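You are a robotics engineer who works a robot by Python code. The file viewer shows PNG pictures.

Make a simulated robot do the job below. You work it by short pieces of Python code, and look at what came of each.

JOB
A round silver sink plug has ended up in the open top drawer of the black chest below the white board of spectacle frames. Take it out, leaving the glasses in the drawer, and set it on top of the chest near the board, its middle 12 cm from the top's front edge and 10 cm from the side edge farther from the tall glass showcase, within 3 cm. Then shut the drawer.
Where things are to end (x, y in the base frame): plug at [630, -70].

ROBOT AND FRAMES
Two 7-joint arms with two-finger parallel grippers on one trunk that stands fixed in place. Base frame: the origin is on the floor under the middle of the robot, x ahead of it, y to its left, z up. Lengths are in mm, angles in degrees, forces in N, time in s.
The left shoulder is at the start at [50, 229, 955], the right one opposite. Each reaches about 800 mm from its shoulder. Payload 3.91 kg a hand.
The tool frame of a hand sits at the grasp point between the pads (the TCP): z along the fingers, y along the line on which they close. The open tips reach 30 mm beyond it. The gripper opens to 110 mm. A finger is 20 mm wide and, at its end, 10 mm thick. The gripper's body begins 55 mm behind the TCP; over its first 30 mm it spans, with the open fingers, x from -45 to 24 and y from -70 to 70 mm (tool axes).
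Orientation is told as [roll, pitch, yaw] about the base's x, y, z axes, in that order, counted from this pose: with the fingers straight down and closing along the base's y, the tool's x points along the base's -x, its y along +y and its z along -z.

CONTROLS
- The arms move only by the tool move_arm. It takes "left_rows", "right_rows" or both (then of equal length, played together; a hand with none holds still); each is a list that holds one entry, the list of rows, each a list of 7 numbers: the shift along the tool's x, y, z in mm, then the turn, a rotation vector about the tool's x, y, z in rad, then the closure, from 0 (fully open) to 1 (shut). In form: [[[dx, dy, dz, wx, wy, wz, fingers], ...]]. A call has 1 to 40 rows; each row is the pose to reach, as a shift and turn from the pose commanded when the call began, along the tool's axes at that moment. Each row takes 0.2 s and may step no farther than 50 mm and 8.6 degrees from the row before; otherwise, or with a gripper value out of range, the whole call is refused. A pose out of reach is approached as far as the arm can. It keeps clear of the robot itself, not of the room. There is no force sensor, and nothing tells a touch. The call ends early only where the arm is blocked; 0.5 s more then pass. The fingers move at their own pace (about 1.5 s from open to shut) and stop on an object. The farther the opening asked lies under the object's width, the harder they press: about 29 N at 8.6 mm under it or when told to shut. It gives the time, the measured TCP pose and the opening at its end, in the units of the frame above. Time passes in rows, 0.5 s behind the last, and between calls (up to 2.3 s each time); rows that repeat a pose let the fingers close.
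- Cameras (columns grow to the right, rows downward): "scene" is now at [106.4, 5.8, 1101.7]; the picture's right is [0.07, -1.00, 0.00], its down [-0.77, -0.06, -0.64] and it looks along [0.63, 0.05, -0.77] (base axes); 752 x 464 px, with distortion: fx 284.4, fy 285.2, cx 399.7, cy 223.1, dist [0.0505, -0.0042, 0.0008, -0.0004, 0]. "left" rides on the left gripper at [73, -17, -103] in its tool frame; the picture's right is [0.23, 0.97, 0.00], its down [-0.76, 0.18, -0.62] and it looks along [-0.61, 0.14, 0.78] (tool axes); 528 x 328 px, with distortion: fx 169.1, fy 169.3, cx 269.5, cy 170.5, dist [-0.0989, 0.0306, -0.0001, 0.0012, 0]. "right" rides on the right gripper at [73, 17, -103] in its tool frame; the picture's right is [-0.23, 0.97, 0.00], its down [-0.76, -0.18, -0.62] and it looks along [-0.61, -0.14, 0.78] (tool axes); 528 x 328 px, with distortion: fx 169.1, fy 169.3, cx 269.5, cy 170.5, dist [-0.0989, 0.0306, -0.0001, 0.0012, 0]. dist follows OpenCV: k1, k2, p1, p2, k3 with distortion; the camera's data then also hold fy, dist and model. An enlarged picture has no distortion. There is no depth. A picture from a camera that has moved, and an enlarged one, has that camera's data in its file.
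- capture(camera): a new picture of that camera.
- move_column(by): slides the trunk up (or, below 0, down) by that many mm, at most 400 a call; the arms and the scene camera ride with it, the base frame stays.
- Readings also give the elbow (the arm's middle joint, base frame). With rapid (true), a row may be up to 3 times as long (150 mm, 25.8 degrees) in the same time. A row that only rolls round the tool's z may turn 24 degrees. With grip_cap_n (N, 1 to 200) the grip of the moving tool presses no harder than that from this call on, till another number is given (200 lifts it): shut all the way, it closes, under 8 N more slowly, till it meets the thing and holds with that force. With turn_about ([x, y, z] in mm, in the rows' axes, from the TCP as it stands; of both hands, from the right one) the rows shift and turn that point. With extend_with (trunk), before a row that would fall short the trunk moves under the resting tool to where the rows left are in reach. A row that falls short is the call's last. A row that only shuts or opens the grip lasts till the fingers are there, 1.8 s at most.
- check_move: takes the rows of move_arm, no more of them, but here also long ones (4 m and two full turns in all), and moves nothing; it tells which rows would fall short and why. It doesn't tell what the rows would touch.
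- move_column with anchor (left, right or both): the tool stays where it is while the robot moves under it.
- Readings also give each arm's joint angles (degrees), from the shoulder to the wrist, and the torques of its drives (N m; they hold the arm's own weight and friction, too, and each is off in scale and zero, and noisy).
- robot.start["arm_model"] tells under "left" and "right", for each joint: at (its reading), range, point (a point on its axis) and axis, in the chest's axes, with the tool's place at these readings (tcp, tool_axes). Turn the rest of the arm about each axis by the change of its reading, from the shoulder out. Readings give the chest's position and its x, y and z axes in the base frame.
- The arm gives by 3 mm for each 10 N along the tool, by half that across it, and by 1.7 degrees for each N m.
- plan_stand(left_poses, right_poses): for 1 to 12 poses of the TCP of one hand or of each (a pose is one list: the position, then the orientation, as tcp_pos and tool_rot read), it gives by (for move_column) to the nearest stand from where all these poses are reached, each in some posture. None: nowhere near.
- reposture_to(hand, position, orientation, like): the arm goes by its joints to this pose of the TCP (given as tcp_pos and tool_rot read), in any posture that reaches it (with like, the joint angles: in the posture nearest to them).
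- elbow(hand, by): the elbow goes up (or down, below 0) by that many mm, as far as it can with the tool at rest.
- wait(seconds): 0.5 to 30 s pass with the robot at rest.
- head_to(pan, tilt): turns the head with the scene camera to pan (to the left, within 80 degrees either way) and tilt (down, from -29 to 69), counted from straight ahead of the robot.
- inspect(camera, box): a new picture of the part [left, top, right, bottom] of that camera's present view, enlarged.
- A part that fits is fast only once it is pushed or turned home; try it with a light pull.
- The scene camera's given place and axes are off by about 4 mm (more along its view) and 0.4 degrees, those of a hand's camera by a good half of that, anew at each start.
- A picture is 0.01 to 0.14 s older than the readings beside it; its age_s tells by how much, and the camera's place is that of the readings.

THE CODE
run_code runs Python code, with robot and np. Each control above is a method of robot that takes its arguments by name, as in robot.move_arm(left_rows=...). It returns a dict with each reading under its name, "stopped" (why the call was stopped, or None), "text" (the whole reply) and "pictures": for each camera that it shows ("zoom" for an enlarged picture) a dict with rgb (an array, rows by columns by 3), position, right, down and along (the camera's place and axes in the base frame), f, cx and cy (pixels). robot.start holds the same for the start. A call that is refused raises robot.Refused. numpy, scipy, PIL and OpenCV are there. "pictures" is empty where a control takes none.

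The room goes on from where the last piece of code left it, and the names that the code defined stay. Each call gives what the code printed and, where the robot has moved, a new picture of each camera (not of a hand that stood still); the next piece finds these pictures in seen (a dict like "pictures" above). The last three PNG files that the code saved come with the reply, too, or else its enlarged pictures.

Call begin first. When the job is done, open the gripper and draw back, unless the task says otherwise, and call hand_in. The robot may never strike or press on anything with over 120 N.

Request:
begin()

```text
The code runs in /workdir/runs/start0.
time: 0.0
left_tcp_pos: [475.5, 317.0, 895.3]
left_tool_rot: [0.0, 0.1, 0.0]
left_opening: 109.9
left_joint angles: [89.6, 54.1, -65.5, 91.8, -89.5, 114.2, -142.1]
left_joint torques: [11.72, -0.56, 4.07, -0.18, 0.07, -0.04, 0.14]
left_elbow: [245.2, 466.8, 961.7]
right_tcp_pos: [478.7, -143.6, 890.1]
right_tool_rot: [0.1, -0.1, 0.0]
right_opening: 110.1
right_joint angles: [88.1, 30.4, -64.3, 91.5, -91.1, 114.8, -119.5]
right_joint torques: [15.72, -1.11, 3.03, -0.77, -0.21, 0.01, -0.03]
right_elbow: [325.7, -370.7, 954.3]
trunk travel left (down, up): [-175.0, 328.0]
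chest position: [-0.9, -0.4, 955.0]
chest axes: [[1.0, 0.0, 0.0], [0.0, 1.0, 0.0], [0.0, 0.0, 1.0]]
head pan, tilt: [4.3, 50.5]
at 0 s; pictures: scene, right, left
```

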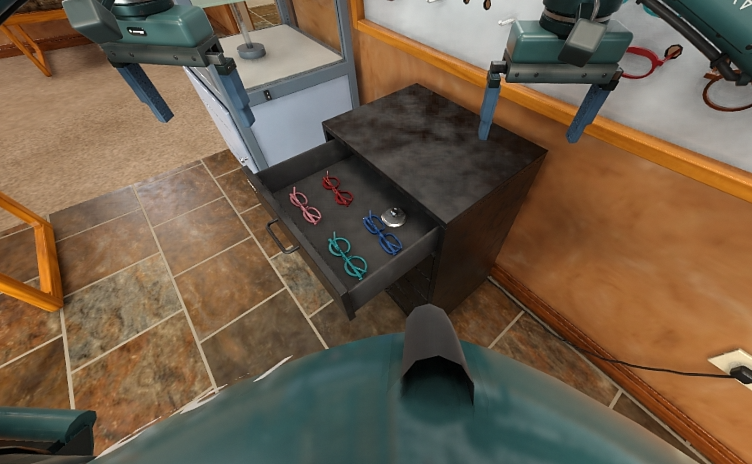

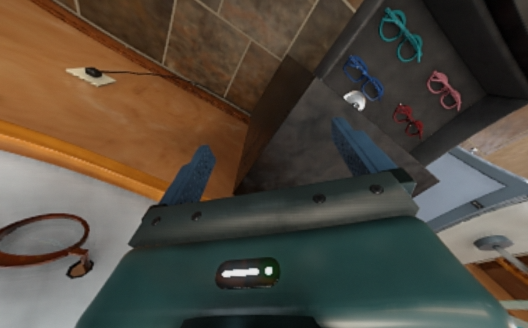

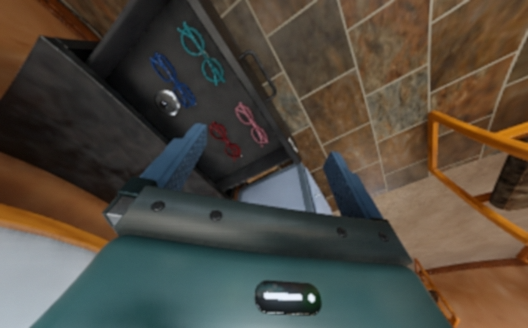

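```python
s=robot.start
print(s.keys())
for k,v in s['pictures'].items():
    print(k,{a:(b if a!='rgb' else b.shape) for a,b in v.items()})
print(s['arm_model'])
r=robot.inspect(camera='scene',box=[230,60,570,340])
print({a:(b if a!='rgb' else b.shape) for a,b in r['pictures']['zoom'].items()})
r2=robot.inspect(camera='scene',box=[350,180,440,250])
```

```text
dict_keys(['stopped', 'text', 'time', 'left_tcp_pos', 'left_tool_rot', 'left_opening', 'left_joint angles', 'left_joint torques', 'left_elbow', 'right_tcp_pos', 'right_tool_rot', 'right_opening', 'right_joint angles', 'right_joint torques', 'right_elbow', 'trunk travel left (down, up)', 'chest position', 'chest axes', 'head pan, tilt', 'pictures', 'arm_model'])
scene {'position': array([ 106.4,    5.8, 1101.7]), 'right': array([ 0.0749, -0.9972,  0.    ]), 'down': array([-0.7696, -0.0578, -0.6359]), 'along': array([ 0.6342,  0.0476, -0.7717]), 'f': 284.4, 'cx': 399.7, 'cy': 223.1, 'fy': 285.2, 'dist': array([ 0.0505, -0.0042,  0.0008, -0.0004,  0.    ]), 'model': 'radial', 'age_s': 0.032, 'rgb': (464, 752, 3)}
right {'position': array([ 404.1, -124.6,  993.6]), 'right': array([ 2.267e-01,  9.740e-01, -1.000e-04]), 'down': array([ 0.7613, -0.1772,  0.6237]), 'along': array([ 0.6074, -0.1415, -0.7816]), 'f': 169.1, 'cx': 269.5, 'cy': 170.5, 'fy': 169.3, 'dist': array([-0.0989,  0.0306, -0.0001,  0.0012,  0.    ]), 'model': 'radial', 'age_s': 0.031, 'rgb': (328, 528, 3)}
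left {'position': array([402.1, 301.2, 997. ]), 'right': array([-2.288e-01,  9.735e-01,  5.000e-04]), 'down': array([0.7619, 0.1787, 0.6226]), 'along': array([ 0.606 ,  0.1429, -0.7825]), 'f': 169.1, 'cx': 269.5, 'cy': 170.5, 'fy': 169.3, 'dist': array([-0.0989,  0.0306, -0.0001,  0.0012,  0.    ]), 'model': 'radial', 'age_s': 0.027, 'rgb': (328, 528, 3)}
{'left': {'at': [89.55, 54.08, -65.46, 91.82, -89.46, 114.18, -142.15], 'range': [[-66.0, 170.0], [-23.0, 147.0], [-147.0, 147.0], [2.0, 144.0], [-164.0, 164.0], [-115.0, 115.0], [-172.0, 172.0]], 'point': [[50.0, 164.6, 0.0], [50.0, 229.0, 0.0], [104.6, 304.3, -0.4], [246.7, 469.4, 6.8], [328.1, 431.5, 46.2], [475.1, 317.5, 129.8], [475.1, 317.5, 74.8]], 'axis': [[0.0, -1.0, 0.0], [0.0078, 0.0, 1.0], [-0.5867, -0.8098, 0.0046], [0.3292, -0.2437, -0.9123], [-0.7209, 0.5591, -0.4095], [0.613, 0.7901, -0.0003], [0.0003, 0.0001, 1.0]], 'slides': [False, False, False, False, False, False, False], 'tcp': [475.1, 317.4, -60.2], 'tool_axes': [[-1.0, -0.0008, 0.0003], [-0.0008, 1.0, -0.0001], [-0.0003, -0.0001, -1.0]]}, 'right': {'at': [88.12, 30.43, -64.26, 91.52, -91.09, 114.81, -119.53], 'range': [[-66.0, 170.0], [-23.0, 147.0], [-147.0, 147.0], [2.0, 144.0], [-164.0, 164.0], [-115.0, 115.0], [-172.0, 172.0]], 'point': [[50.0, -164.6, 0.0], [50.0, -229.0, 0.0], [130.1, -276.1, -2.6], [326.5, -370.5, -0.4], [387.0, -304.4, 39.5], [478.2, -143.3, 125.1], [478.2, -143.3, 70.1]], 'axis': [[0.0, -1.0, 0.0], [-0.0329, 0.0, -0.9995], [0.8617, -0.5066, -0.0283], [-0.1903, -0.3744, 0.9075], [0.4473, 0.7898, 0.4197], [-0.8701, 0.4928, 0.0], [0.0, 0.0, -1.0]], 'slides': [False, False, False, False, False, False, False], 'tcp': [478.2, -143.3, -64.9], 'tool_axes': [[-1.0, -0.0001, 0.0], [-0.0001, 1.0, 0.0], [0.0, 0.0, -1.0]]}}
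{'position': array([ 106.4,    5.8, 1101.7]), 'right': array([ 0.0749, -0.9972,  0.    ]), 'down': array([-0.7696, -0.0578, -0.6359]), 'along': array([ 0.6342,  0.0476, -0.7717]), 'f': 472.9, 'cx': 375.3, 'cy': 266.6, 'age_s': 0.032, 'rgb': (459, 752, 3)}
at 0 s; pictures: 002_zoom.png, 003_zoom.png
```

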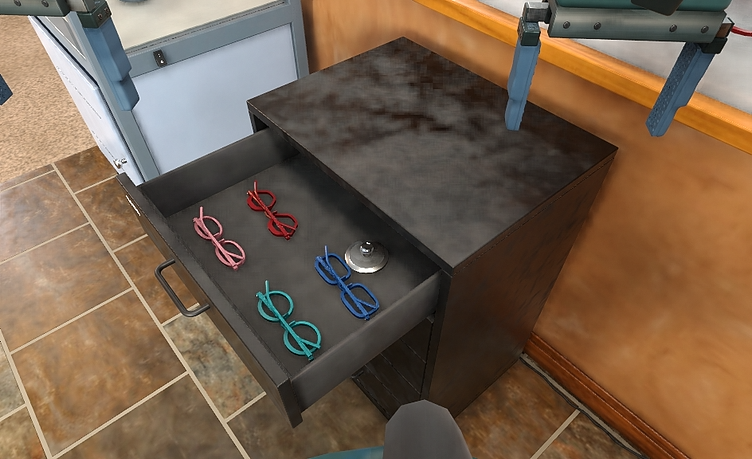

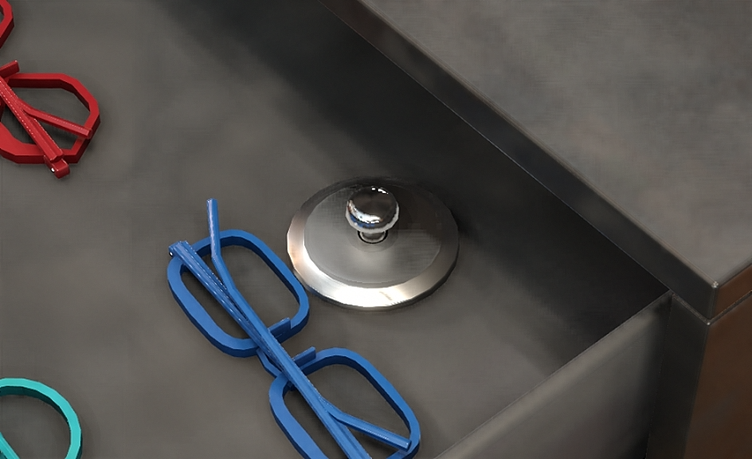

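```python
import cv2
from scipy.spatial.transform import Rotation as Rot
from PIL import Image
def ray(p,u,v):
    if 'dist' in p and p.get('dist') is not None:
        K=np.array([[p['f'],0,p['cx']],[0,p.get('fy',p['f']),p['cy']],[0,0,1]])
        x,y=cv2.undistortPointsIter(np.array([[[u,v]]],float),K,np.array(p['dist'],float),None,None,(3,100,1e-9))[0,0]
    else:
        x=(u-p['cx'])/p['f']; y=(v-p['cy'])/p.get('fy',p['f'])
    d=x*np.array(p['right'])+y*np.array(p['down'])+np.array(p['along'])
    return np.array(p['position'],float),d/np.linalg.norm(d)
def proj(p,X):
    X=np.atleast_2d(np.array(X,float))-p['position']
    c=np.stack([X@p['right'],X@p['down'],X@p['along']],1)
    K=np.array([[p['f'],0,p['cx']],[0,p.get('fy',p['f']),p['cy']],[0,0,1]])
    d=np.array(p['dist'],float) if p.get('dist') is not None else np.zeros(5)
    return cv2.projectPoints(c,np.zeros(3),np.zeros(3),K,d)[0][:,0]
def tri(*obs):
    A=np.zeros((3,3));b=np.zeros(3);rs=[]
    for p,u,v in obs:
        o,d=ray(p,u,v);M=np.eye(3)-np.outer(d,d);A+=M;b+=M@o;rs.append((o,M))
    X=np.linalg.solve(A,b)
    return X.round(1),[round(float(np.linalg.norm(M@(X-o))),1) for o,M in rs]
def onz(p,u,v,z):
    o,d=ray(p,u,v);return (o+d*(z-o[2])/d[2]).round(1)
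zs=r['pictures']['zoom']; zs2=r2['pictures']['zoom']
zl=robot.inspect(camera='left',box=[0,0,320,210])['pictures']['zoom']
zr=robot.inspect(camera='right',box=[220,0,528,210])['pictures']['zoom']
```

```text
at 0 s; pictures: 004_zoom.png, 005_zoom.png
```

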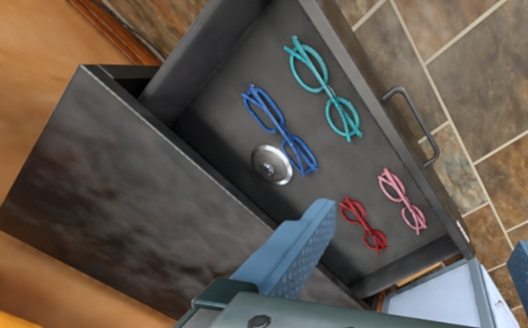

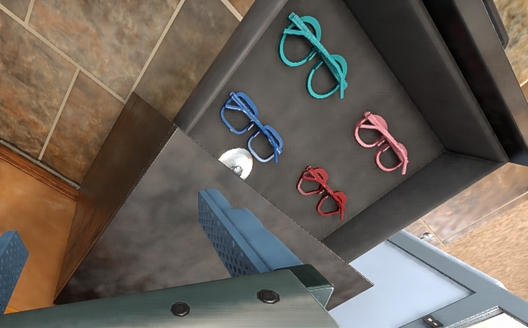

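```python
print('FN',tri((zs,452,267),(zl,80,65),(zr,175,124)))
print('FF',tri((zs,247,101),(zr,374,287)))
print('BN',tri((zs,618,148),(zr,54,302)))
print('knob',tri((zs2,372,207),(zl,268,171)))
print('disc',tri((zs2,373,245),(zl,272,165),(zr,236,165)))
print('handle a',tri((zs,157,269),(zl,437,157)))
print('handle b',tri((zs,187,314),(zl,402,90)))
print('teal',tri((zs,310,358),(zl,294,38),(zr,292,16)))
print('red',tri((zs2,59,170),(zl,346,198),(zr,309,167)))
```

```text
FN (array([474.3, -57.8, 661.1]), [1.6, 5.1, 5.3])
FF (array([805.8, 273.9, 668.6]), [1.4, 1.4])
BN (array([ 697.8, -296. ,  684.2]), [4.9, 4.9])
knob (array([598.5,  56.2, 549.3]), [0.5, 0.5])
disc (array([582.3,  61.4, 546.7]), [6.8, 5.4, 6.1])
handle a (array([496.9, 337.9, 594.2]), [0.5, 0.5])
handle b (array([426.6, 271.7, 594.9]), [0.5, 0.5])
teal (array([404.4, 116.8, 545. ]), [3.1, 2.8, 2.9])
red (array([615.3, 189.7, 544.6]), [4.3, 4.8, 4.3])
at 0 s; pictures: none, as the robot has not moved
```

```python
def save(p,name,sc=1):
    im=Image.fromarray(p['rgb'])
    if sc!=1: im=im.resize((int(im.width*sc),int(im.height*sc)),Image.LANCZOS)
    im.save(name)
a=robot.head_to(pan=25,tilt=20); pa=robot.capture(camera='scene')['pictures']['scene']; save(pa,'a.png')
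a=robot.head_to(pan=-30,tilt=20); pb=robot.capture(camera='scene')['pictures']['scene']; save(pb,'b.png')
a=robot.head_to(pan=8,tilt=48)
print(a['text'])
```

```text
time: 4.4
left_tcp_pos: [475.5, 317.1, 895.3]
left_tool_rot: [0.0, 0.1, 0.0]
left_opening: 109.9
left_joint angles: [89.5, 54.1, -65.5, 91.8, -89.5, 114.2, -142.1]
left_joint torques: [11.59, -0.71, 3.98, -0.12, 0.04, -0.04, 0.13]
left_elbow: [245.2, 466.8, 961.7]
right_tcp_pos: [478.7, -143.6, 890.2]
right_tool_rot: [0.1, -0.1, 0.0]
right_opening: 110.1
right_joint angles: [88.1, 30.4, -64.3, 91.5, -91.1, 114.8, -119.5]
right_joint torques: [15.59, -1.21, 2.96, -0.75, -0.21, 0.03, -0.03]
right_elbow: [327.2, -370.2, 956.7]
trunk travel left (down, up): [-175.0, 328.0]
chest position: [-0.9, -0.4, 955.0]
chest axes: [[1.0, 0.0, 0.0], [0.0, 1.0, 0.0], [0.0, 0.0, 1.0]]
head pan, tilt: [7.9, 47.9]
at 4 s; pictures: scene, a.png, b.png
```

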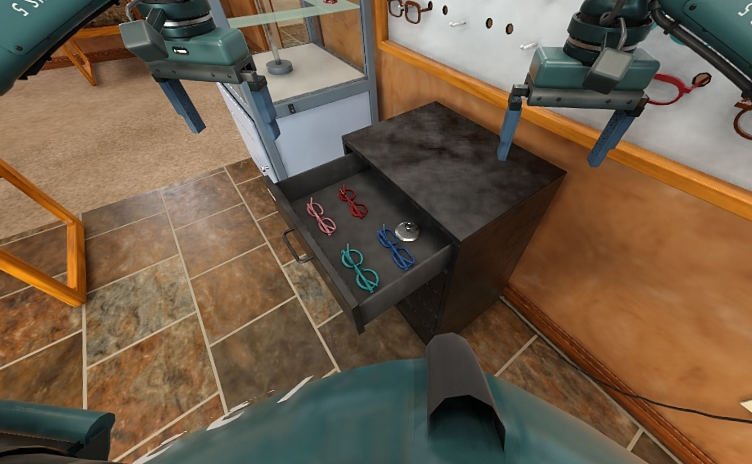

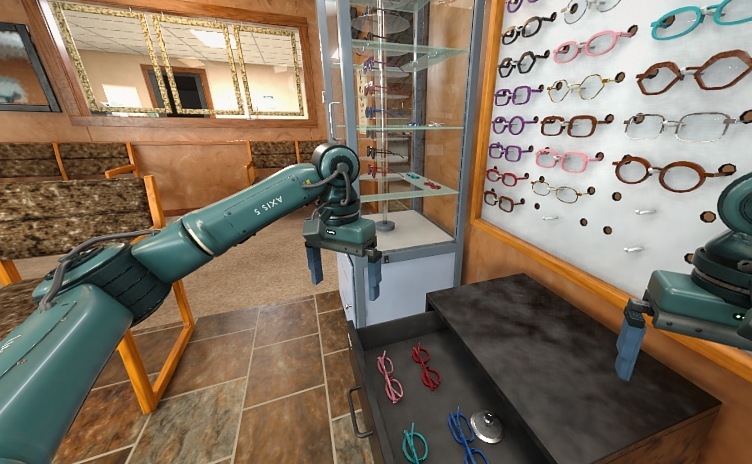

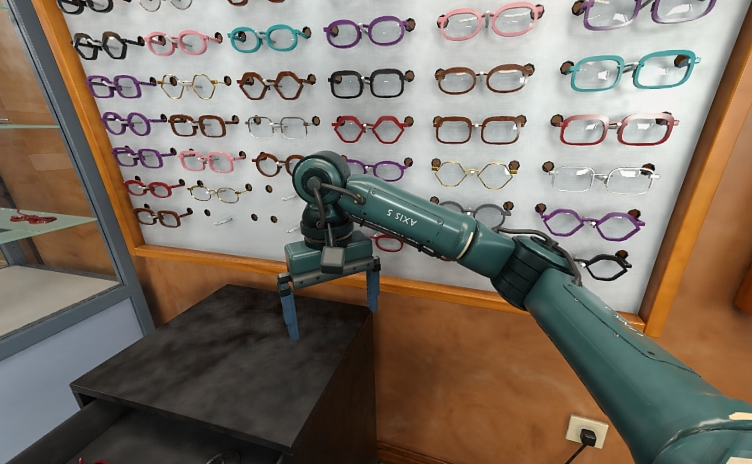

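```python
R0=np.diag([-1.,1,-1])
def Rof(rpy): return Rot.from_euler('xyz',rpy,degrees=True).as_matrix()@R0
def rpy_of(R): return Rot.from_matrix(R@R0).as_euler('xyz',degrees=True)
last=a
cmd={h:(np.array(a[h+'_tcp_pos'],float),Rof(a[h+'_tool_rot'])) for h in('left','right')}
grip={'left':0.,'right':0.}
def rows_to(h,wps,step=30,ang=6,g=None):
    p0,Rs=cmd[h]; p,R=p0,Rs; rows=[]
    gg=grip[h] if g is None else g
    for (q,Q) in wps:
        q=np.array(q,float); Q=R if Q is None else (Rof(Q) if np.shape(Q)==(3,) else Q)
        rv=Rot.from_matrix(R.T@Q).as_rotvec()
        n=max(1,int(np.ceil(max(np.linalg.norm(q-p)/step,np.degrees(np.linalg.norm(rv))/ang))))
        for i in range(1,n+1):
            t=i/n; pp=p+(q-p)*t; RR=R@Rot.from_rotvec(rv*t).as_matrix()
            rows.append([*map(float,Rs.T@(pp-p0)),*map(float,Rot.from_matrix(Rs.T@RR).as_rotvec()),float(gg)])
        p,R=q,Q
    return rows,(p,R),gg
def show(o,h):
    print('t',o.get('time'),'stopped',o['stopped'],'|',h,o[h+'_tcp_pos'],o[h+'_tool_rot'],'open',o[h+'_opening'],'\n  q',o[h+'_joint angles'],'tau',o[h+'_joint torques'],'elbow',o[h+'_elbow'],'chest',o.get('chest position'))
def go(h,wps,step=30,ang=6,g=None,**kw):
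    global last
    rows,end,gg=rows_to(h,wps,step,ang,g)
    o=robot.move_arm(**{h+'_rows':[rows]},**kw); last=o; grip[h]=gg
    err=np.linalg.norm(np.array(o[h+'_tcp_pos'])-end[0])
    show(o,h); print('  err',(np.array(o[h+'_tcp_pos'])-end[0]).round(1))
    if o['stopped'] or err>6:
        print(o['text']); cmd[h]=(np.array(o[h+'_tcp_pos'],float),Rof(o[h+'_tool_rot']))
    else: cmd[h]=end
    return o
def chk(h,wps,step=45,ang=8):
    rows,end,gg=rows_to(h,wps,step,ang)
    o=robot.check_move(**{h+'_rows':[rows]}); print(o['text']); return o
chk('left',[((470,190,800),(0,0,-45))])
```

```text
every row is in reach
at 4 s; pictures: scene
```

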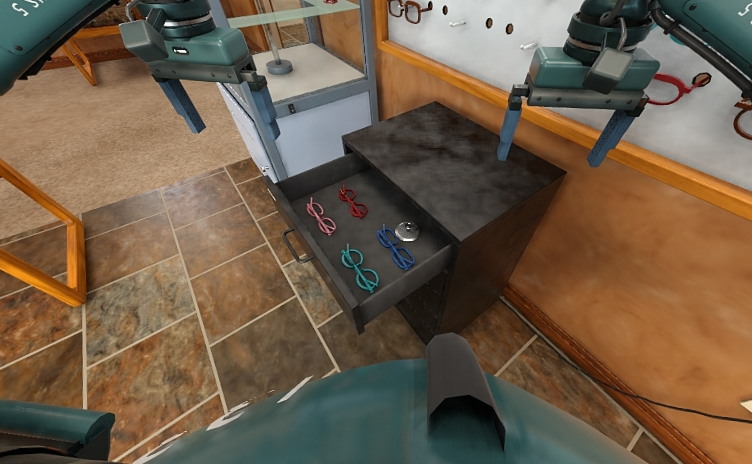

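```python
o=go('left',[((470,190,800),(0,-15,-45))])
```

```text
t 6.4 stopped None | left [469.7, 189.3, 798.6] [-0.1, -15.0, -45.1] open 109.9 
  q [80.6, 51.4, -73.5, 109.2, -95.5, 85.8, -168.7] tau [11.15, 0.31, 4.87, -0.16, 0.07, -0.34, 0.09] elbow [256.0, 458.5, 928.4] chest [-0.5, -0.1, 957.3]
  err [-0.3 -0.7 -1.4]
at 6 s; pictures: scene, left
```

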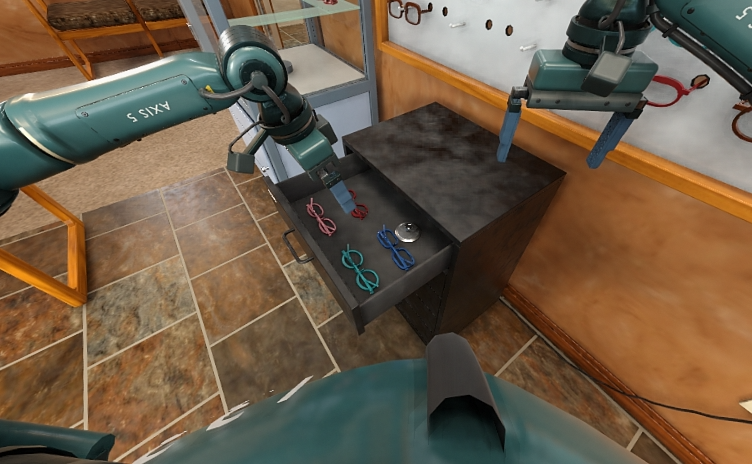

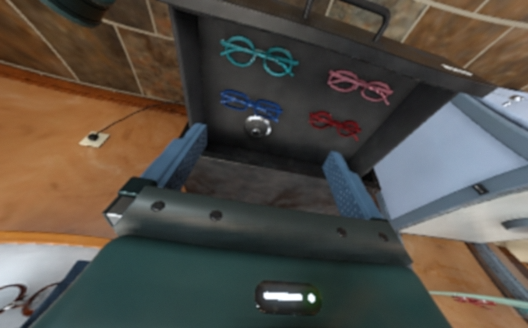

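```python
zl1=robot.inspect(camera='left',box=[205,80,315,150])['pictures']['zoom']
zl2=robot.inspect(camera='left',box=[150,0,500,215])['pictures']['zoom']
zs3=robot.inspect(camera='scene',box=[365,195,485,275])['pictures']['zoom']
```

```text
at 6 s; pictures: 016_zoom.png, 017_zoom.png, 018_zoom.png
```

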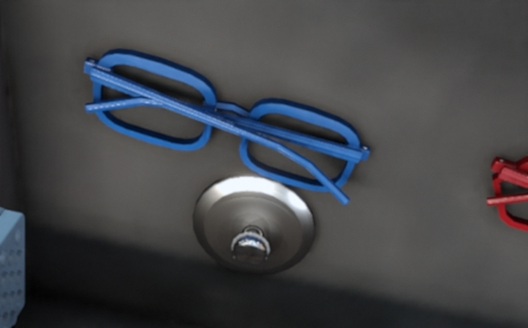

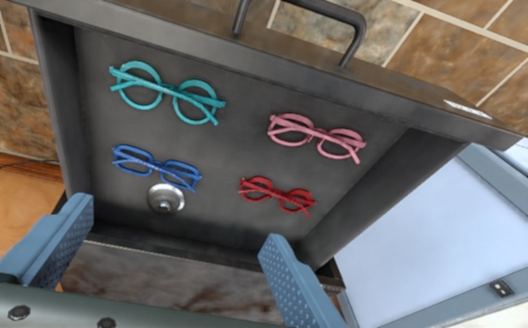

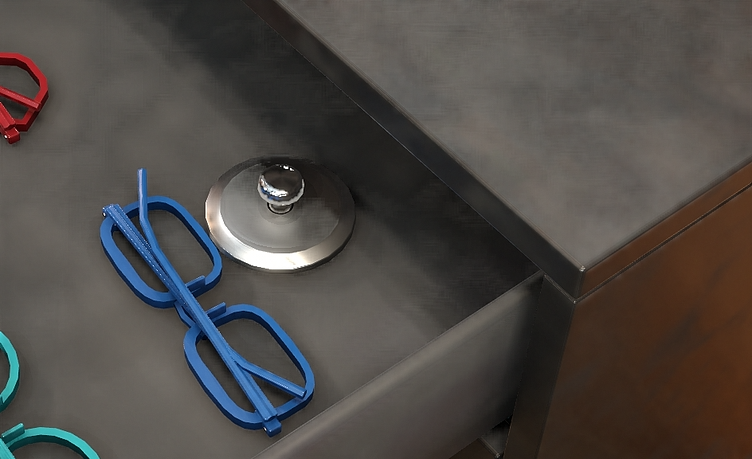

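```python
print('knob',tri((zs3,281,184),(zl1,250,248),(zl,268,171)))
print('knob',tri((zs2,372,207),(zl1,250,248)))
print('temple tip',tri((zs3,142,170),(zl1,346,202),(zl,316,170)))
print('temple tip2',tri((zs3,303,394),(zl1,87,108)))
print('hinge',tri((zs3,108,210),(zl1,366,152)))
print('hinge2',tri((zs3,273,428),(zl1,89,65)))
for z in (515,520,525,530,535):
    print(z,'disc s',onz(zs3,205,212,z),onz(zs3,356,215,z),onz(zs3,281,273,z),'l',onz(zl1,192,222,z),onz(zl1,315,228,z),onz(zl1,250,175,z))
print('FN',tri((zs3,582,268),(zl,80,65),(zr,175,124)))
print('FN',tri((zs3,582,268),(zl,80,65)))
print('FF',tri((zs,247,101),(zl2,345,288)),tri((zs,247,101),(zl2,345,288),(zr,374,287)))
for z in (655,660,665,670):
    print(z,onz(zs3,582,268,z),onz(zs3,275,0,z),onz(zs,247,101,z),onz(zs,403,37,z),onz(zs,618,148,z),'| l',onz(zl2,85,241,z),onz(zl2,260,271,z),onz(zl2,345,288,z),'| r',onz(zr,175,124,z),onz(zr,374,287,z),onz(zr,54,302,z))
```

```text
knob (array([596.2,  55. , 552.3]), [1.7, 3.3, 2.8])
knob (array([591.7,  55.4, 558.1]), [1.2, 1.2])
temple tip (array([587.2, 124.1, 553.9]), [6.9, 10.9, 17.7])
temple tip2 (array([487.9,  32.9, 548.8]), [2.2, 2.2])
hinge (array([582.6, 132.7, 537.8]), [1.9, 1.9])
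hinge2 (array([475.9,  43.6, 539.3]), [1.9, 1.9])
515 disc s [604.3  92.2 515. ] [612.3  21.2 515. ] [572.8  52.3 515. ] l [586.6  10.2 515. ] [627.5  72.5 515. ] [577.5  60.3 515. ]
520 disc s [600.1  91.5 520. ] [608.   21.1 520. ] [568.9  51.9 520. ] l [583.9  13.4 520. ] [624.2  74.9 520. ] [574.9  62.9 520. ]
525 disc s [595.9  90.9 525. ] [603.8  21.1 525. ] [565.   51.6 525. ] l [581.2  16.6 525. ] [620.9  77.2 525. ] [572.3  65.4 525. ]
530 disc s [591.8  90.2 530. ] [599.5  21.  530. ] [561.1  51.2 530. ] l [578.5  19.9 530. ] [617.6  79.6 530. ] [569.7  67.9 530. ]
535 disc s [587.6  89.5 535. ] [595.3  20.9 535. ] [557.2  50.9 535. ] l [575.7  23.1 535. ] [614.4  82.  535. ] [567.2  70.5 535. ]
FN (array([474.3, -58.4, 661. ]), [2.5, 5.1, 5.5])
FN (array([479.9, -62.2, 656. ]), [0.8, 0.8])
FF (array([817.5, 278.5, 661.9]), [1.9, 1.9]) (array([810.3, 277.2, 666.2]), [2.7, 1.8, 0.9])
655 [479.9 -61.9 655. ] [603.2  61.5 655. ] [825.1 281.1 655. ] [1083.1   22.4  655. ] [ 738.  -322.3  655. ] | l [526.2 -28.9 655. ] [718.5 169.6 655. ] [835.2 280.5 655. ] | r [470.1 -55.8 655. ] [824.9 292.5 655. ] [ 727.  -306.9  655. ]
660 [475.8 -61.1 660. ] [597.7  61.  660. ] [817.1 278.  660. ] [1072.2   22.3  660. ] [ 730.9 -318.6  660. ] | l [523.1 -22.8 660. ] [711.1 171.3 660. ] [825.3 279.7 660. ] | r [469.2 -56.8 660. ] [818.7 286.3 660. ] [ 722.2 -304.2  660. ]
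665 [471.7 -60.3 665. ] [592.3  60.4 665. ] [809.1 275.  665. ] [1061.2   22.1  665. ] [ 723.9 -315.   665. ] | l [520.1 -16.7 665. ] [703.8 173.  665. ] [815.3 278.9 665. ] | r [468.2 -57.9 665. ] [812.5 280.2 665. ] [ 717.4 -301.6  665. ]
670 [467.6 -59.5 670. ] [586.8  59.9 670. ] [801.  271.9 670. ] [1050.3   21.9  670. ] [ 716.8 -311.3  670. ] | l [517.  -10.6 670. ] [696.5 174.7 670. ] [805.4 278.2 670. ] | r [467.2 -58.9 670. ] [806.2 274.  670. ] [ 712.7 -298.9  670. ]
at 6 s; pictures: none, as the robot has not moved
```

```python
O=np.array([474.,-60,0]); U=np.array([1,1,0])/2**.5; W=np.array([-1,1,0])/2**.5; Z=np.array([0,0,1.])
def C(u,w,z): return O+u*U+w*W+z*Z
def toC(p): p=np.array(p,float)-O; return np.array([p@U,p@W,p[2]]).round(1)
G=(0,-43,-45)
chk('left',[(C(168,110,690),G),(C(168,12,570),G),(C(168,90,650),G),(C(168,90,760),G),(C(100,-105,760),G),(C(100,-105,712),G)])
print(robot.plan_stand(left_poses=[[*C(168,110,690),*G],[*C(168,12,570),*G],[*C(100,-105,712),*G]])['text'])
print('drawer front corners')
for z in (630,635,640,645):
    print(z,[toC(onz(zs,u,v,z)) for u,v in [(116,176),(126,173),(277,386),(290,379),(440,270),(270,128)]],[toC(onz(zl2,u,v,z)) for u,v in [(521,135),(510,149),(407,126),(110,2),(245,48),(338,67)]])
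```

```text
every row is in reach
by: -100.0
drawer front corners
630 [array([477.4, 237.2, 630. ]), array([474.4, 222.7, 630. ]), array([ 24.4, 240.6, 630. ]), array([ 22.1, 225.4, 630. ]), array([ 22.8,  -6.4, 630. ]), array([430.3, -10.6, 630. ])] [array([480.8, 236.7, 630. ]), array([487.9, 224.4, 630. ]), array([372.9, 218.3, 630. ]), array([ 95.5, 237.2, 630. ]), array([200.5, 235.7, 630. ]), array([278.8, 242. , 630. ])]
635 [array([470.1, 237.9, 635. ]), array([467. , 223.5, 635. ]), array([ 21.8, 241.3, 635. ]), array([ 19.6, 226.3, 635. ]), array([ 20.2,  -3.1, 635. ]), array([423.5,  -7.3, 635. ])] [array([474.3, 237.6, 635. ]), array([481.3, 225.5, 635. ]), array([368.5, 219.4, 635. ]), array([ 96.7, 237.9, 635. ]), array([199.7, 236.6, 635. ]), array([276.3, 242.7, 635. ])]
640 [array([462.7, 238.6, 640. ]), array([459.8, 224.4, 640. ]), array([ 19.3, 242. , 640. ]), array([ 17. , 227.2, 640. ]), array([1.77e+01, 2.00e-01, 6.40e+02]), array([416.7,  -3.9, 640. ])] [array([467.8, 238.3, 640. ]), array([474.6, 226.6, 640. ]), array([364.2, 220.6, 640. ]), array([ 97.9, 238.7, 640. ]), array([198.8, 237.4, 640. ]), array([273.9, 243.4, 640. ])]
645 [array([455.4, 239.4, 645. ]), array([452.5, 225.3, 645. ]), array([ 16.8, 242.7, 645. ]), array([ 14.6, 228.1, 645. ]), array([ 15.3,   3.5, 645. ]), array([ 4.098e+02, -6.000e-01,  6.450e+02])] [array([461.3, 239.1, 645. ]), array([468. , 227.5, 645. ]), array([359.8, 221.7, 645. ]), array([ 99.1, 239.5, 645. ]), array([197.8, 238.2, 645. ]), array([271.4, 244.1, 645. ])]
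at 6 s; pictures: scene
```

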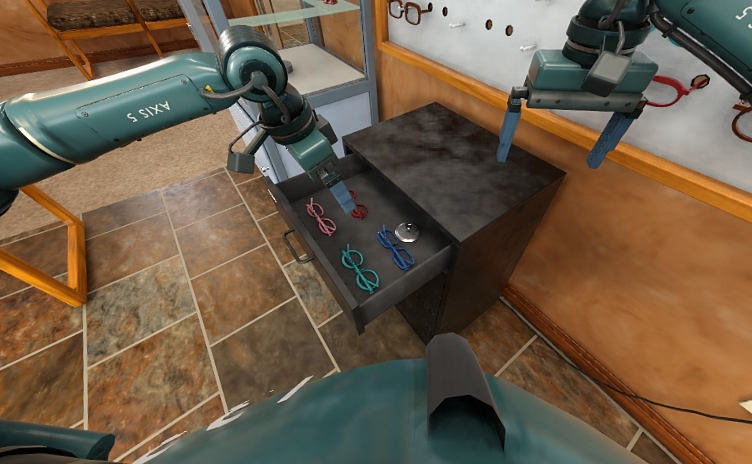

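```python
o=go('left',[(C(168,120,700),G)],step=20,ang=4,g=0.5)
zl3=robot.inspect(camera='left',box=[215,95,325,175])['pictures']['zoom']
```

```text
t 8.5 stopped None | left [506.5, 145.0, 697.9] [-0.2, -43.2, -44.8] open 55.2 
  q [62.5, 54.2, -77.4, 109.8, -117.4, 43.6, -166.3] tau [10.63, 1.76, 4.98, 1.58, 0.0, -0.72, 0.11] elbow [225.4, 468.4, 863.4] chest [0.7, 0.8, 951.4]
  err [-1.4  1.4 -2.1]
at 8 s; pictures: scene, left, 023_zoom.png
```

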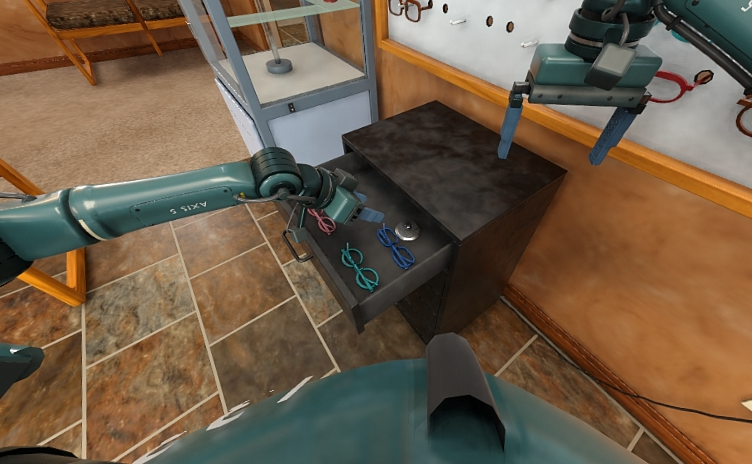

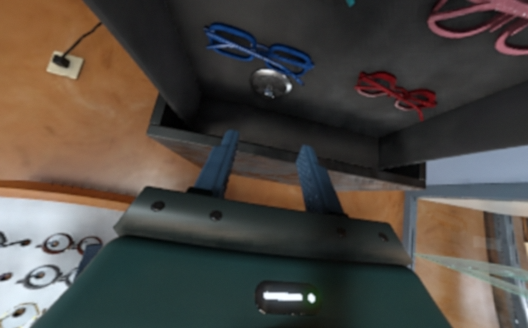

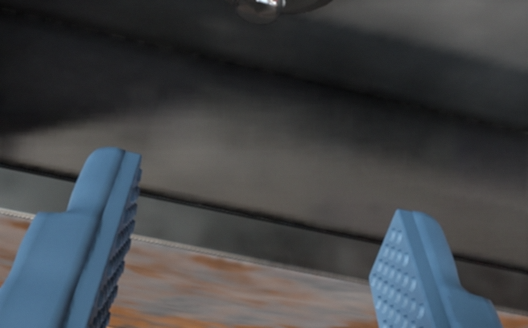

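```python
zl3=robot.inspect(camera='left',box=[226,50,316,110])['pictures']['zoom']
zl4=robot.inspect(camera='left',box=[130,50,450,230])['pictures']['zoom']
save(zl3,'a.png',1.5);save(zl4,'b.png',2)
chk('right',[(C(-60,10,860),(0,-15,30))])
```

```text
every row is in reach
at 8 s; pictures: scene, a.png, b.png
```

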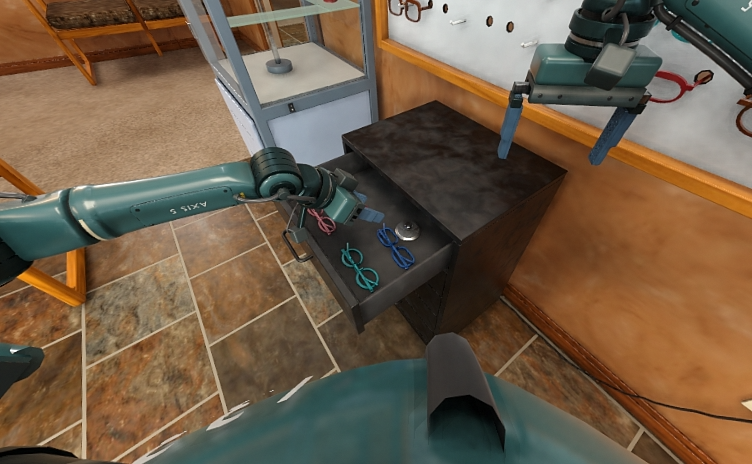

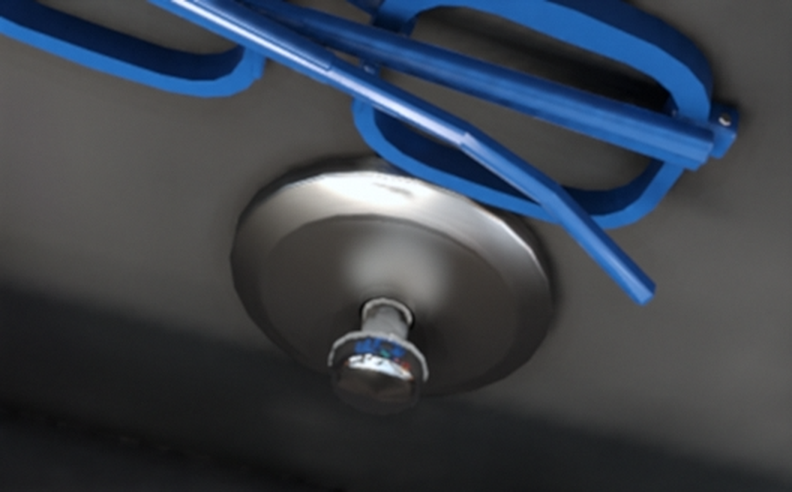

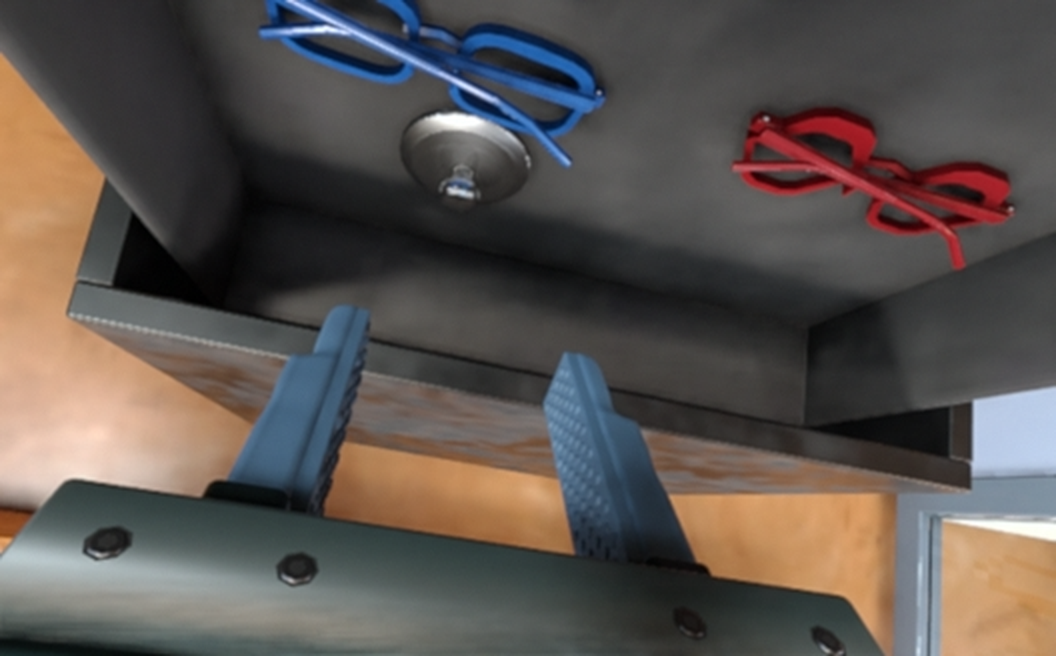

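```python
def T(*o):
    X,e=tri(*o); return X,toC(X),e
print('knob',T((zl3,378/1.5,373/1.5),(zl1,250,248),(zl,268,171)))
print('knob',T((zl3,378/1.5,373/1.5),(zl1,250,248),(zl,268,171),(zs3,281,184)))
print('stem foot',T((zl3,387/1.5,316/1.5),(zl1,252,234),(zs3,280,206)))
print('temple',T((zl3,648/1.5,296/1.5),(zl1,346,202),(zs3,142,170)))
print('FN',T((zl4,34,158),(zl,80,65)),T((zl4,34,158),(zl,80,65),(zs3,582,268)))
print('FNlow',T((zl4,38,140),(zs3,575,302)))
print('FF',T((zl4,485,245),(zs,247,101),(zr,374,287)))
o=go('right',[(C(-60,10,860),(0,-15,30))])
```

```text
knob (array([589.8,  60.8, 565.6]), array([167.3,   3.5, 565.6]), [2.2, 2.3, 4.4])
knob (array([593.3,  56.1, 558.4]), array([166.5,  -2.3, 558.4]), [4.0, 1.4, 4.8, 3.5])
stem foot (array([590.7,  55.3, 547.5]), array([164. ,  -1. , 547.5]), [2.8, 1.4, 4.1])
temple (array([588.7, 117.9, 563.5]), array([206.9,  44.7, 563.5]), [2.7, 0.8, 3.5])
FN (array([476.7, -50.1, 668.4]), array([  8.9,   5.1, 668.4]), [1.0, 1.0]) (array([477.5, -59.5, 662.9]), array([  2.8,  -2.1, 662.9]), [3.7, 3.3, 3.5])
FNlow (array([474.8, -60.9, 647.3]), array([-1.000e-01, -1.200e+00,  6.473e+02]), [3.3, 3.3])
FF (array([809.9, 277.7, 666.2]), array([476.3,   1.3, 666.2]), [2.4, 3.0, 0.7])
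t 10.2 stopped None | right [423.4, -96.3, 861.2] [-0.1, -15.0, 30.1] open 110.1 
  q [90.2, 36.9, -73.3, 115.5, -93.9, 95.2, -132.6] tau [12.78, -1.0, 3.42, -1.3, -0.49, -0.23, -0.01] elbow [307.7, -398.3, 962.5] chest [0.1, 0.1, 956.7]
  err [-1.1 -0.9  1.2]
at 10 s; pictures: scene, right
```

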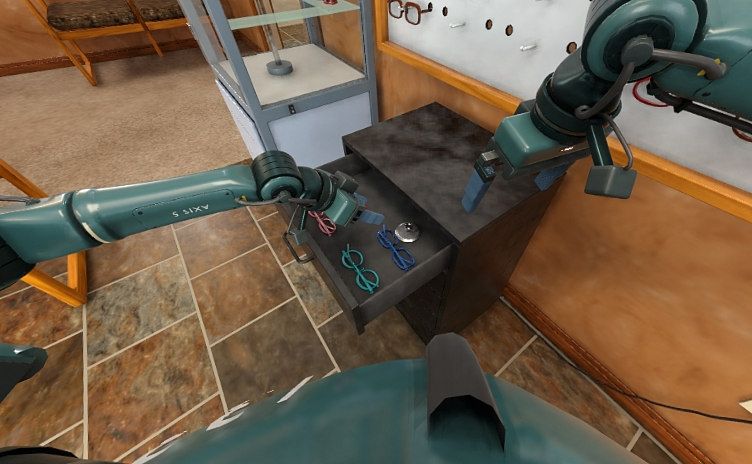

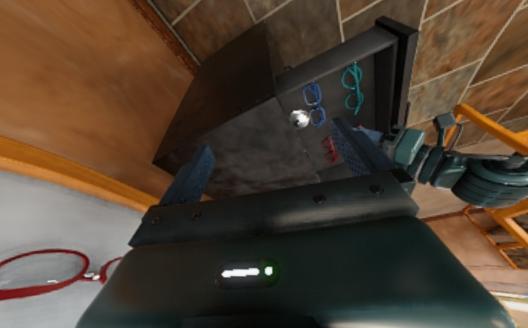

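```python
zr2=robot.inspect(camera='right',box=[260,85,350,145])['pictures']['zoom']; save(zr2,'a.png',1.5)
o=go('left',[(C(166,75,645),G)],step=12,ang=4,g=0.55)
zl5=robot.inspect(camera='left',box=[206,50,336,170])['pictures']['zoom']; save(zl5,'b.png',2)
zr3=robot.inspect(camera='right',box=[260,20,480,200])['pictures']['zoom']; save(zr3,'c.png',2)
```

```text
t 11.7 stopped None | left [539.1, 112.3, 643.7] [-0.2, -43.1, -45.0] open 48.9 
  q [58.4, 43.6, -79.3, 96.9, -122.3, 38.8, -167.6] tau [11.71, 1.25, 4.57, 2.33, -0.12, -0.6, 0.18] elbow [253.3, 430.0, 834.9] chest [0.1, 0.1, 956.7]
  err [ 0.8  1.9 -1.3]
at 12 s; pictures: scene, left, a.png, b.png, c.png
```

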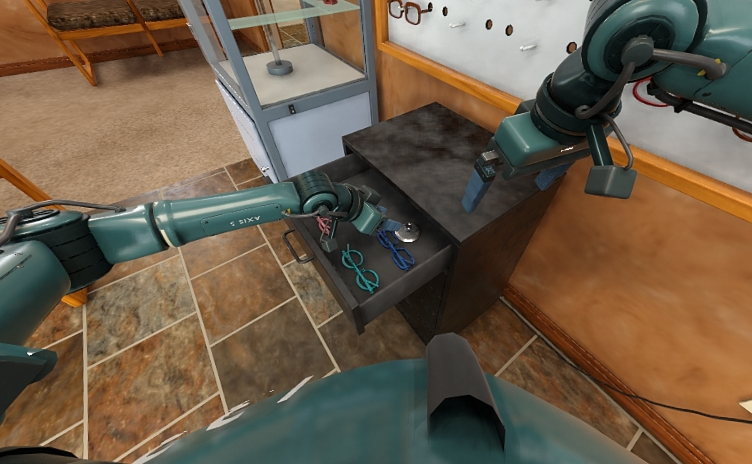

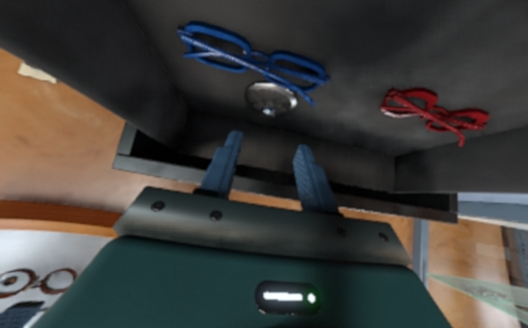

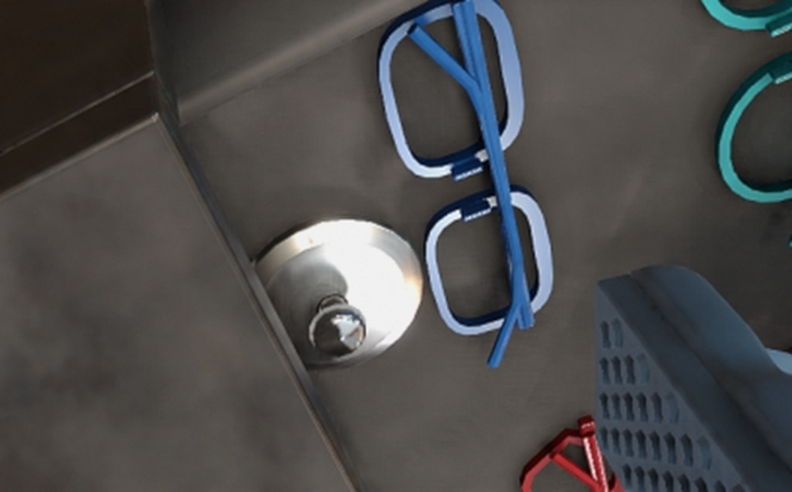

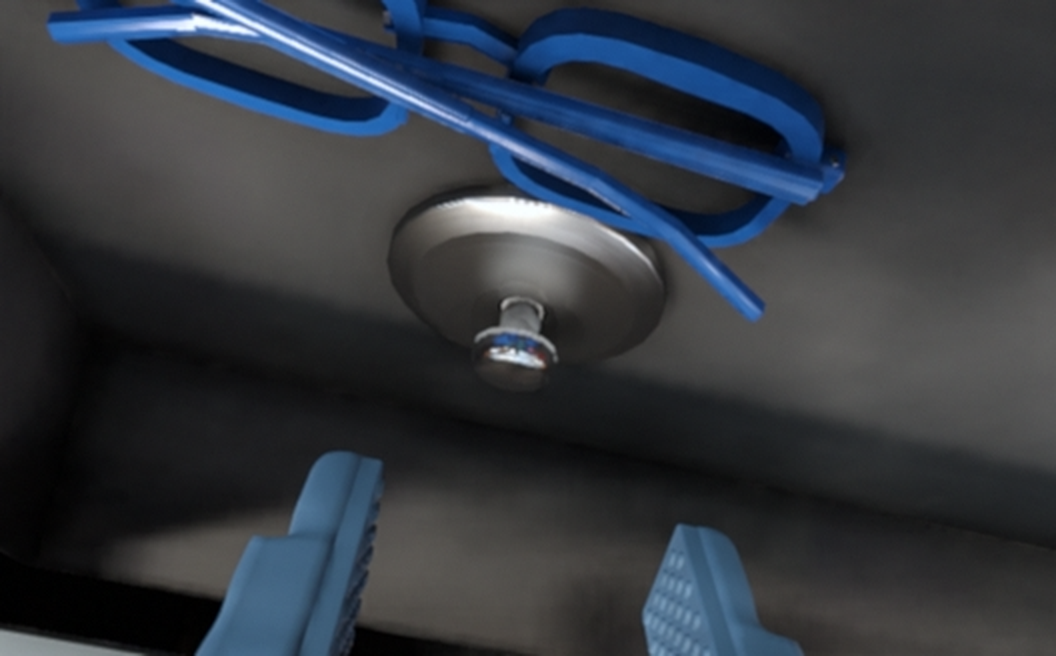

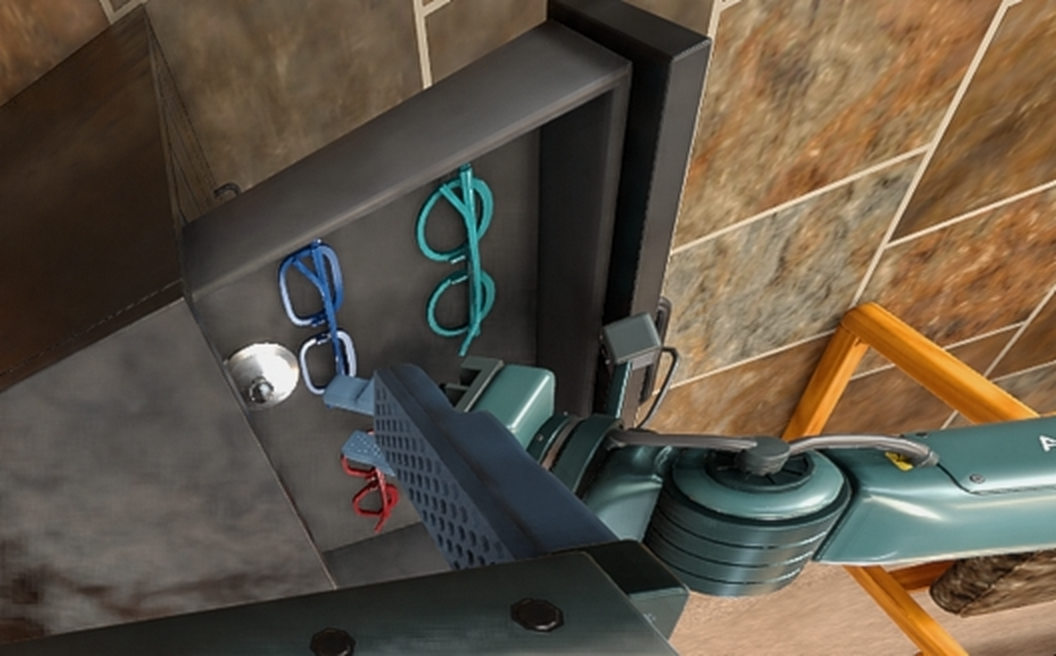

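```python
kl5=(zl5,515/2,357/2); kr=(zr2,337/1.5,328/1.5); kl3=(zl3,378/1.5,373/1.5); kl1=(zl1,250,248); ks=(zs3,281,184)
print('knob',T(kl5,kr)); print(T(kl5,kl1)); print(T(kl5,ks)); print(T(kl5,kr,kl3,kl1,ks))
print('stem foot',T((zl5,521/2,309/2),(zr2,333/1.5,308/1.5)))
print('temple',T((zl5,757/2,314/2),(zr2,493/1.5,365/1.5)),T((zl5,757/2,314/2),(zl1,346,202)))
print('temple2',T((zl5,50/2,27/2),(zr2,414/1.5,30/1.5)),T((zl5,50/2,27/2),(zl1,87,108)))
print('FN',T((zr2,157/1.5,117/1.5),(zl4,34,158)))
print('front top corner',T((zr3,709/2,39/2),(zs,277,386)), 'inner',T((zr3,613/2,88/2),(zs,286,366)))
# sizes
for nm,p,a1,a2,X in [('knob',zl5,(473/2,348/2),(558/2,357/2),T(kl5,kr)[0]),('disc',zl5,(388/2,258/2),(665/2,292/2),T(kl5,kr)[0]-[0,0,25])]:
    d1=ray(p,*a1)[1];d2=ray(p,*a2)[1];print(nm,np.linalg.norm(d1-d2)*np.linalg.norm(X-p['position']))
# finger tips check
p=np.array(last['left_tcp_pos']);R=Rof(last['left_tool_rot'])
for y in(-24.5,24.5):
  for x in (-10,10): print(x,y,proj(zl5,p+R@[x,y,30])*2)
print(toC(zl5['position']))
```

```text
knob (array([584.7,  59.3, 565. ]), array([162.6,   6.1, 565. ]), [2.6, 2.6])
(array([588.3,  58.9, 565.5]), array([164.9,   3.3, 565.5]), [0.1, 0.1])
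(array([588.9,  55.8, 562.1]), array([163.1,   0.6, 562.1]), [2.6, 2.6])
(array([587. ,  57.9, 564.2]), array([163.3,   3.5, 564.2]), [1.9, 4.1, 2.9, 2.0, 4.0])
stem foot (array([584.2,  59.5, 553.3]), array([162.4,   6.6, 553.3]), [2.2, 2.2])
temple (array([581.6, 120.6, 569.3]), array([203.8,  51.6, 569.3]), [2.2, 2.2]) (array([586.6, 119.7, 568.3]), array([206.7,  47.4, 568.3]), [0.0, 0.0])
temple2 (array([483.5,  37.1, 557.7]), array([ 75.4,  61.9, 557.7]), [2.0, 2.0]) (array([485.9,  37.9, 559. ]), array([ 77.6,  60.8, 559. ]), [0.8, 0.8])
FN (array([474.9, -56.2, 666.1]), array([  3.3,   2.1, 666.1]), [2.5, 2.5])
front top corner (array([316.4, 124.9, 642.3]), array([ 19.3, 242.2, 642.3]), [1.0, 1.0]) inner (array([345.4, 121.2, 621.5]), array([ 37.2, 219.1, 621.5]), [4.6, 4.6])
knob 20.182468785075983
disc 67.04090993698998
-10 -24.5 [[378.10958894 541.93998418]]
10 -24.5 [[394.26043622 437.11984302]]
-10 24.5 [[645.53226924 595.03333051]]
10 24.5 [[682.95588602 499.55866957]]
[149.8 198.6 668.5]
at 12 s; pictures: none, as the robot has not moved
```

```python
G=(0,-39,-45); RG=Rof(G)
knob=C(164.5,3,562.5)
tg=knob-RG@[2,0,23]
print(toC(tg))
o=go('left',[(C(164.5,52,632),G),(tg-RG[:,2]*25,G)],step=8,ang=2,g=0.62)
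zl6=robot.inspect(camera='left',box=[216,80,326,180])['pictures']['zoom']; save(zl6,'a.png',2)
zr4=robot.inspect(camera='right',box=[275,80,395,170])['pictures']['zoom']; save(zr4,'b.png',2)
zs4=robot.inspect(camera='scene',box=[320,180,450,280])['pictures']['zoom']; save(zs4,'c.png',1.4)
```

```text
[164.5  15.9 581.6]
t 14.0 stopped None | left [566.7, 79.4, 599.3] [0.3, -39.1, -45.4] open 41.9 
  q [60.2, 32.7, -83.7, 83.0, -120.8, 38.5, -169.7] tau [13.5, 0.63, 4.56, 2.38, 0.05, -0.54, 0.16] elbow [285.8, 380.5, 819.4] chest [0.5, -1.0, 953.5]
  err [-1.2  0.7 -1.8]
at 14 s; pictures: scene, left, a.png, b.png, c.png
```

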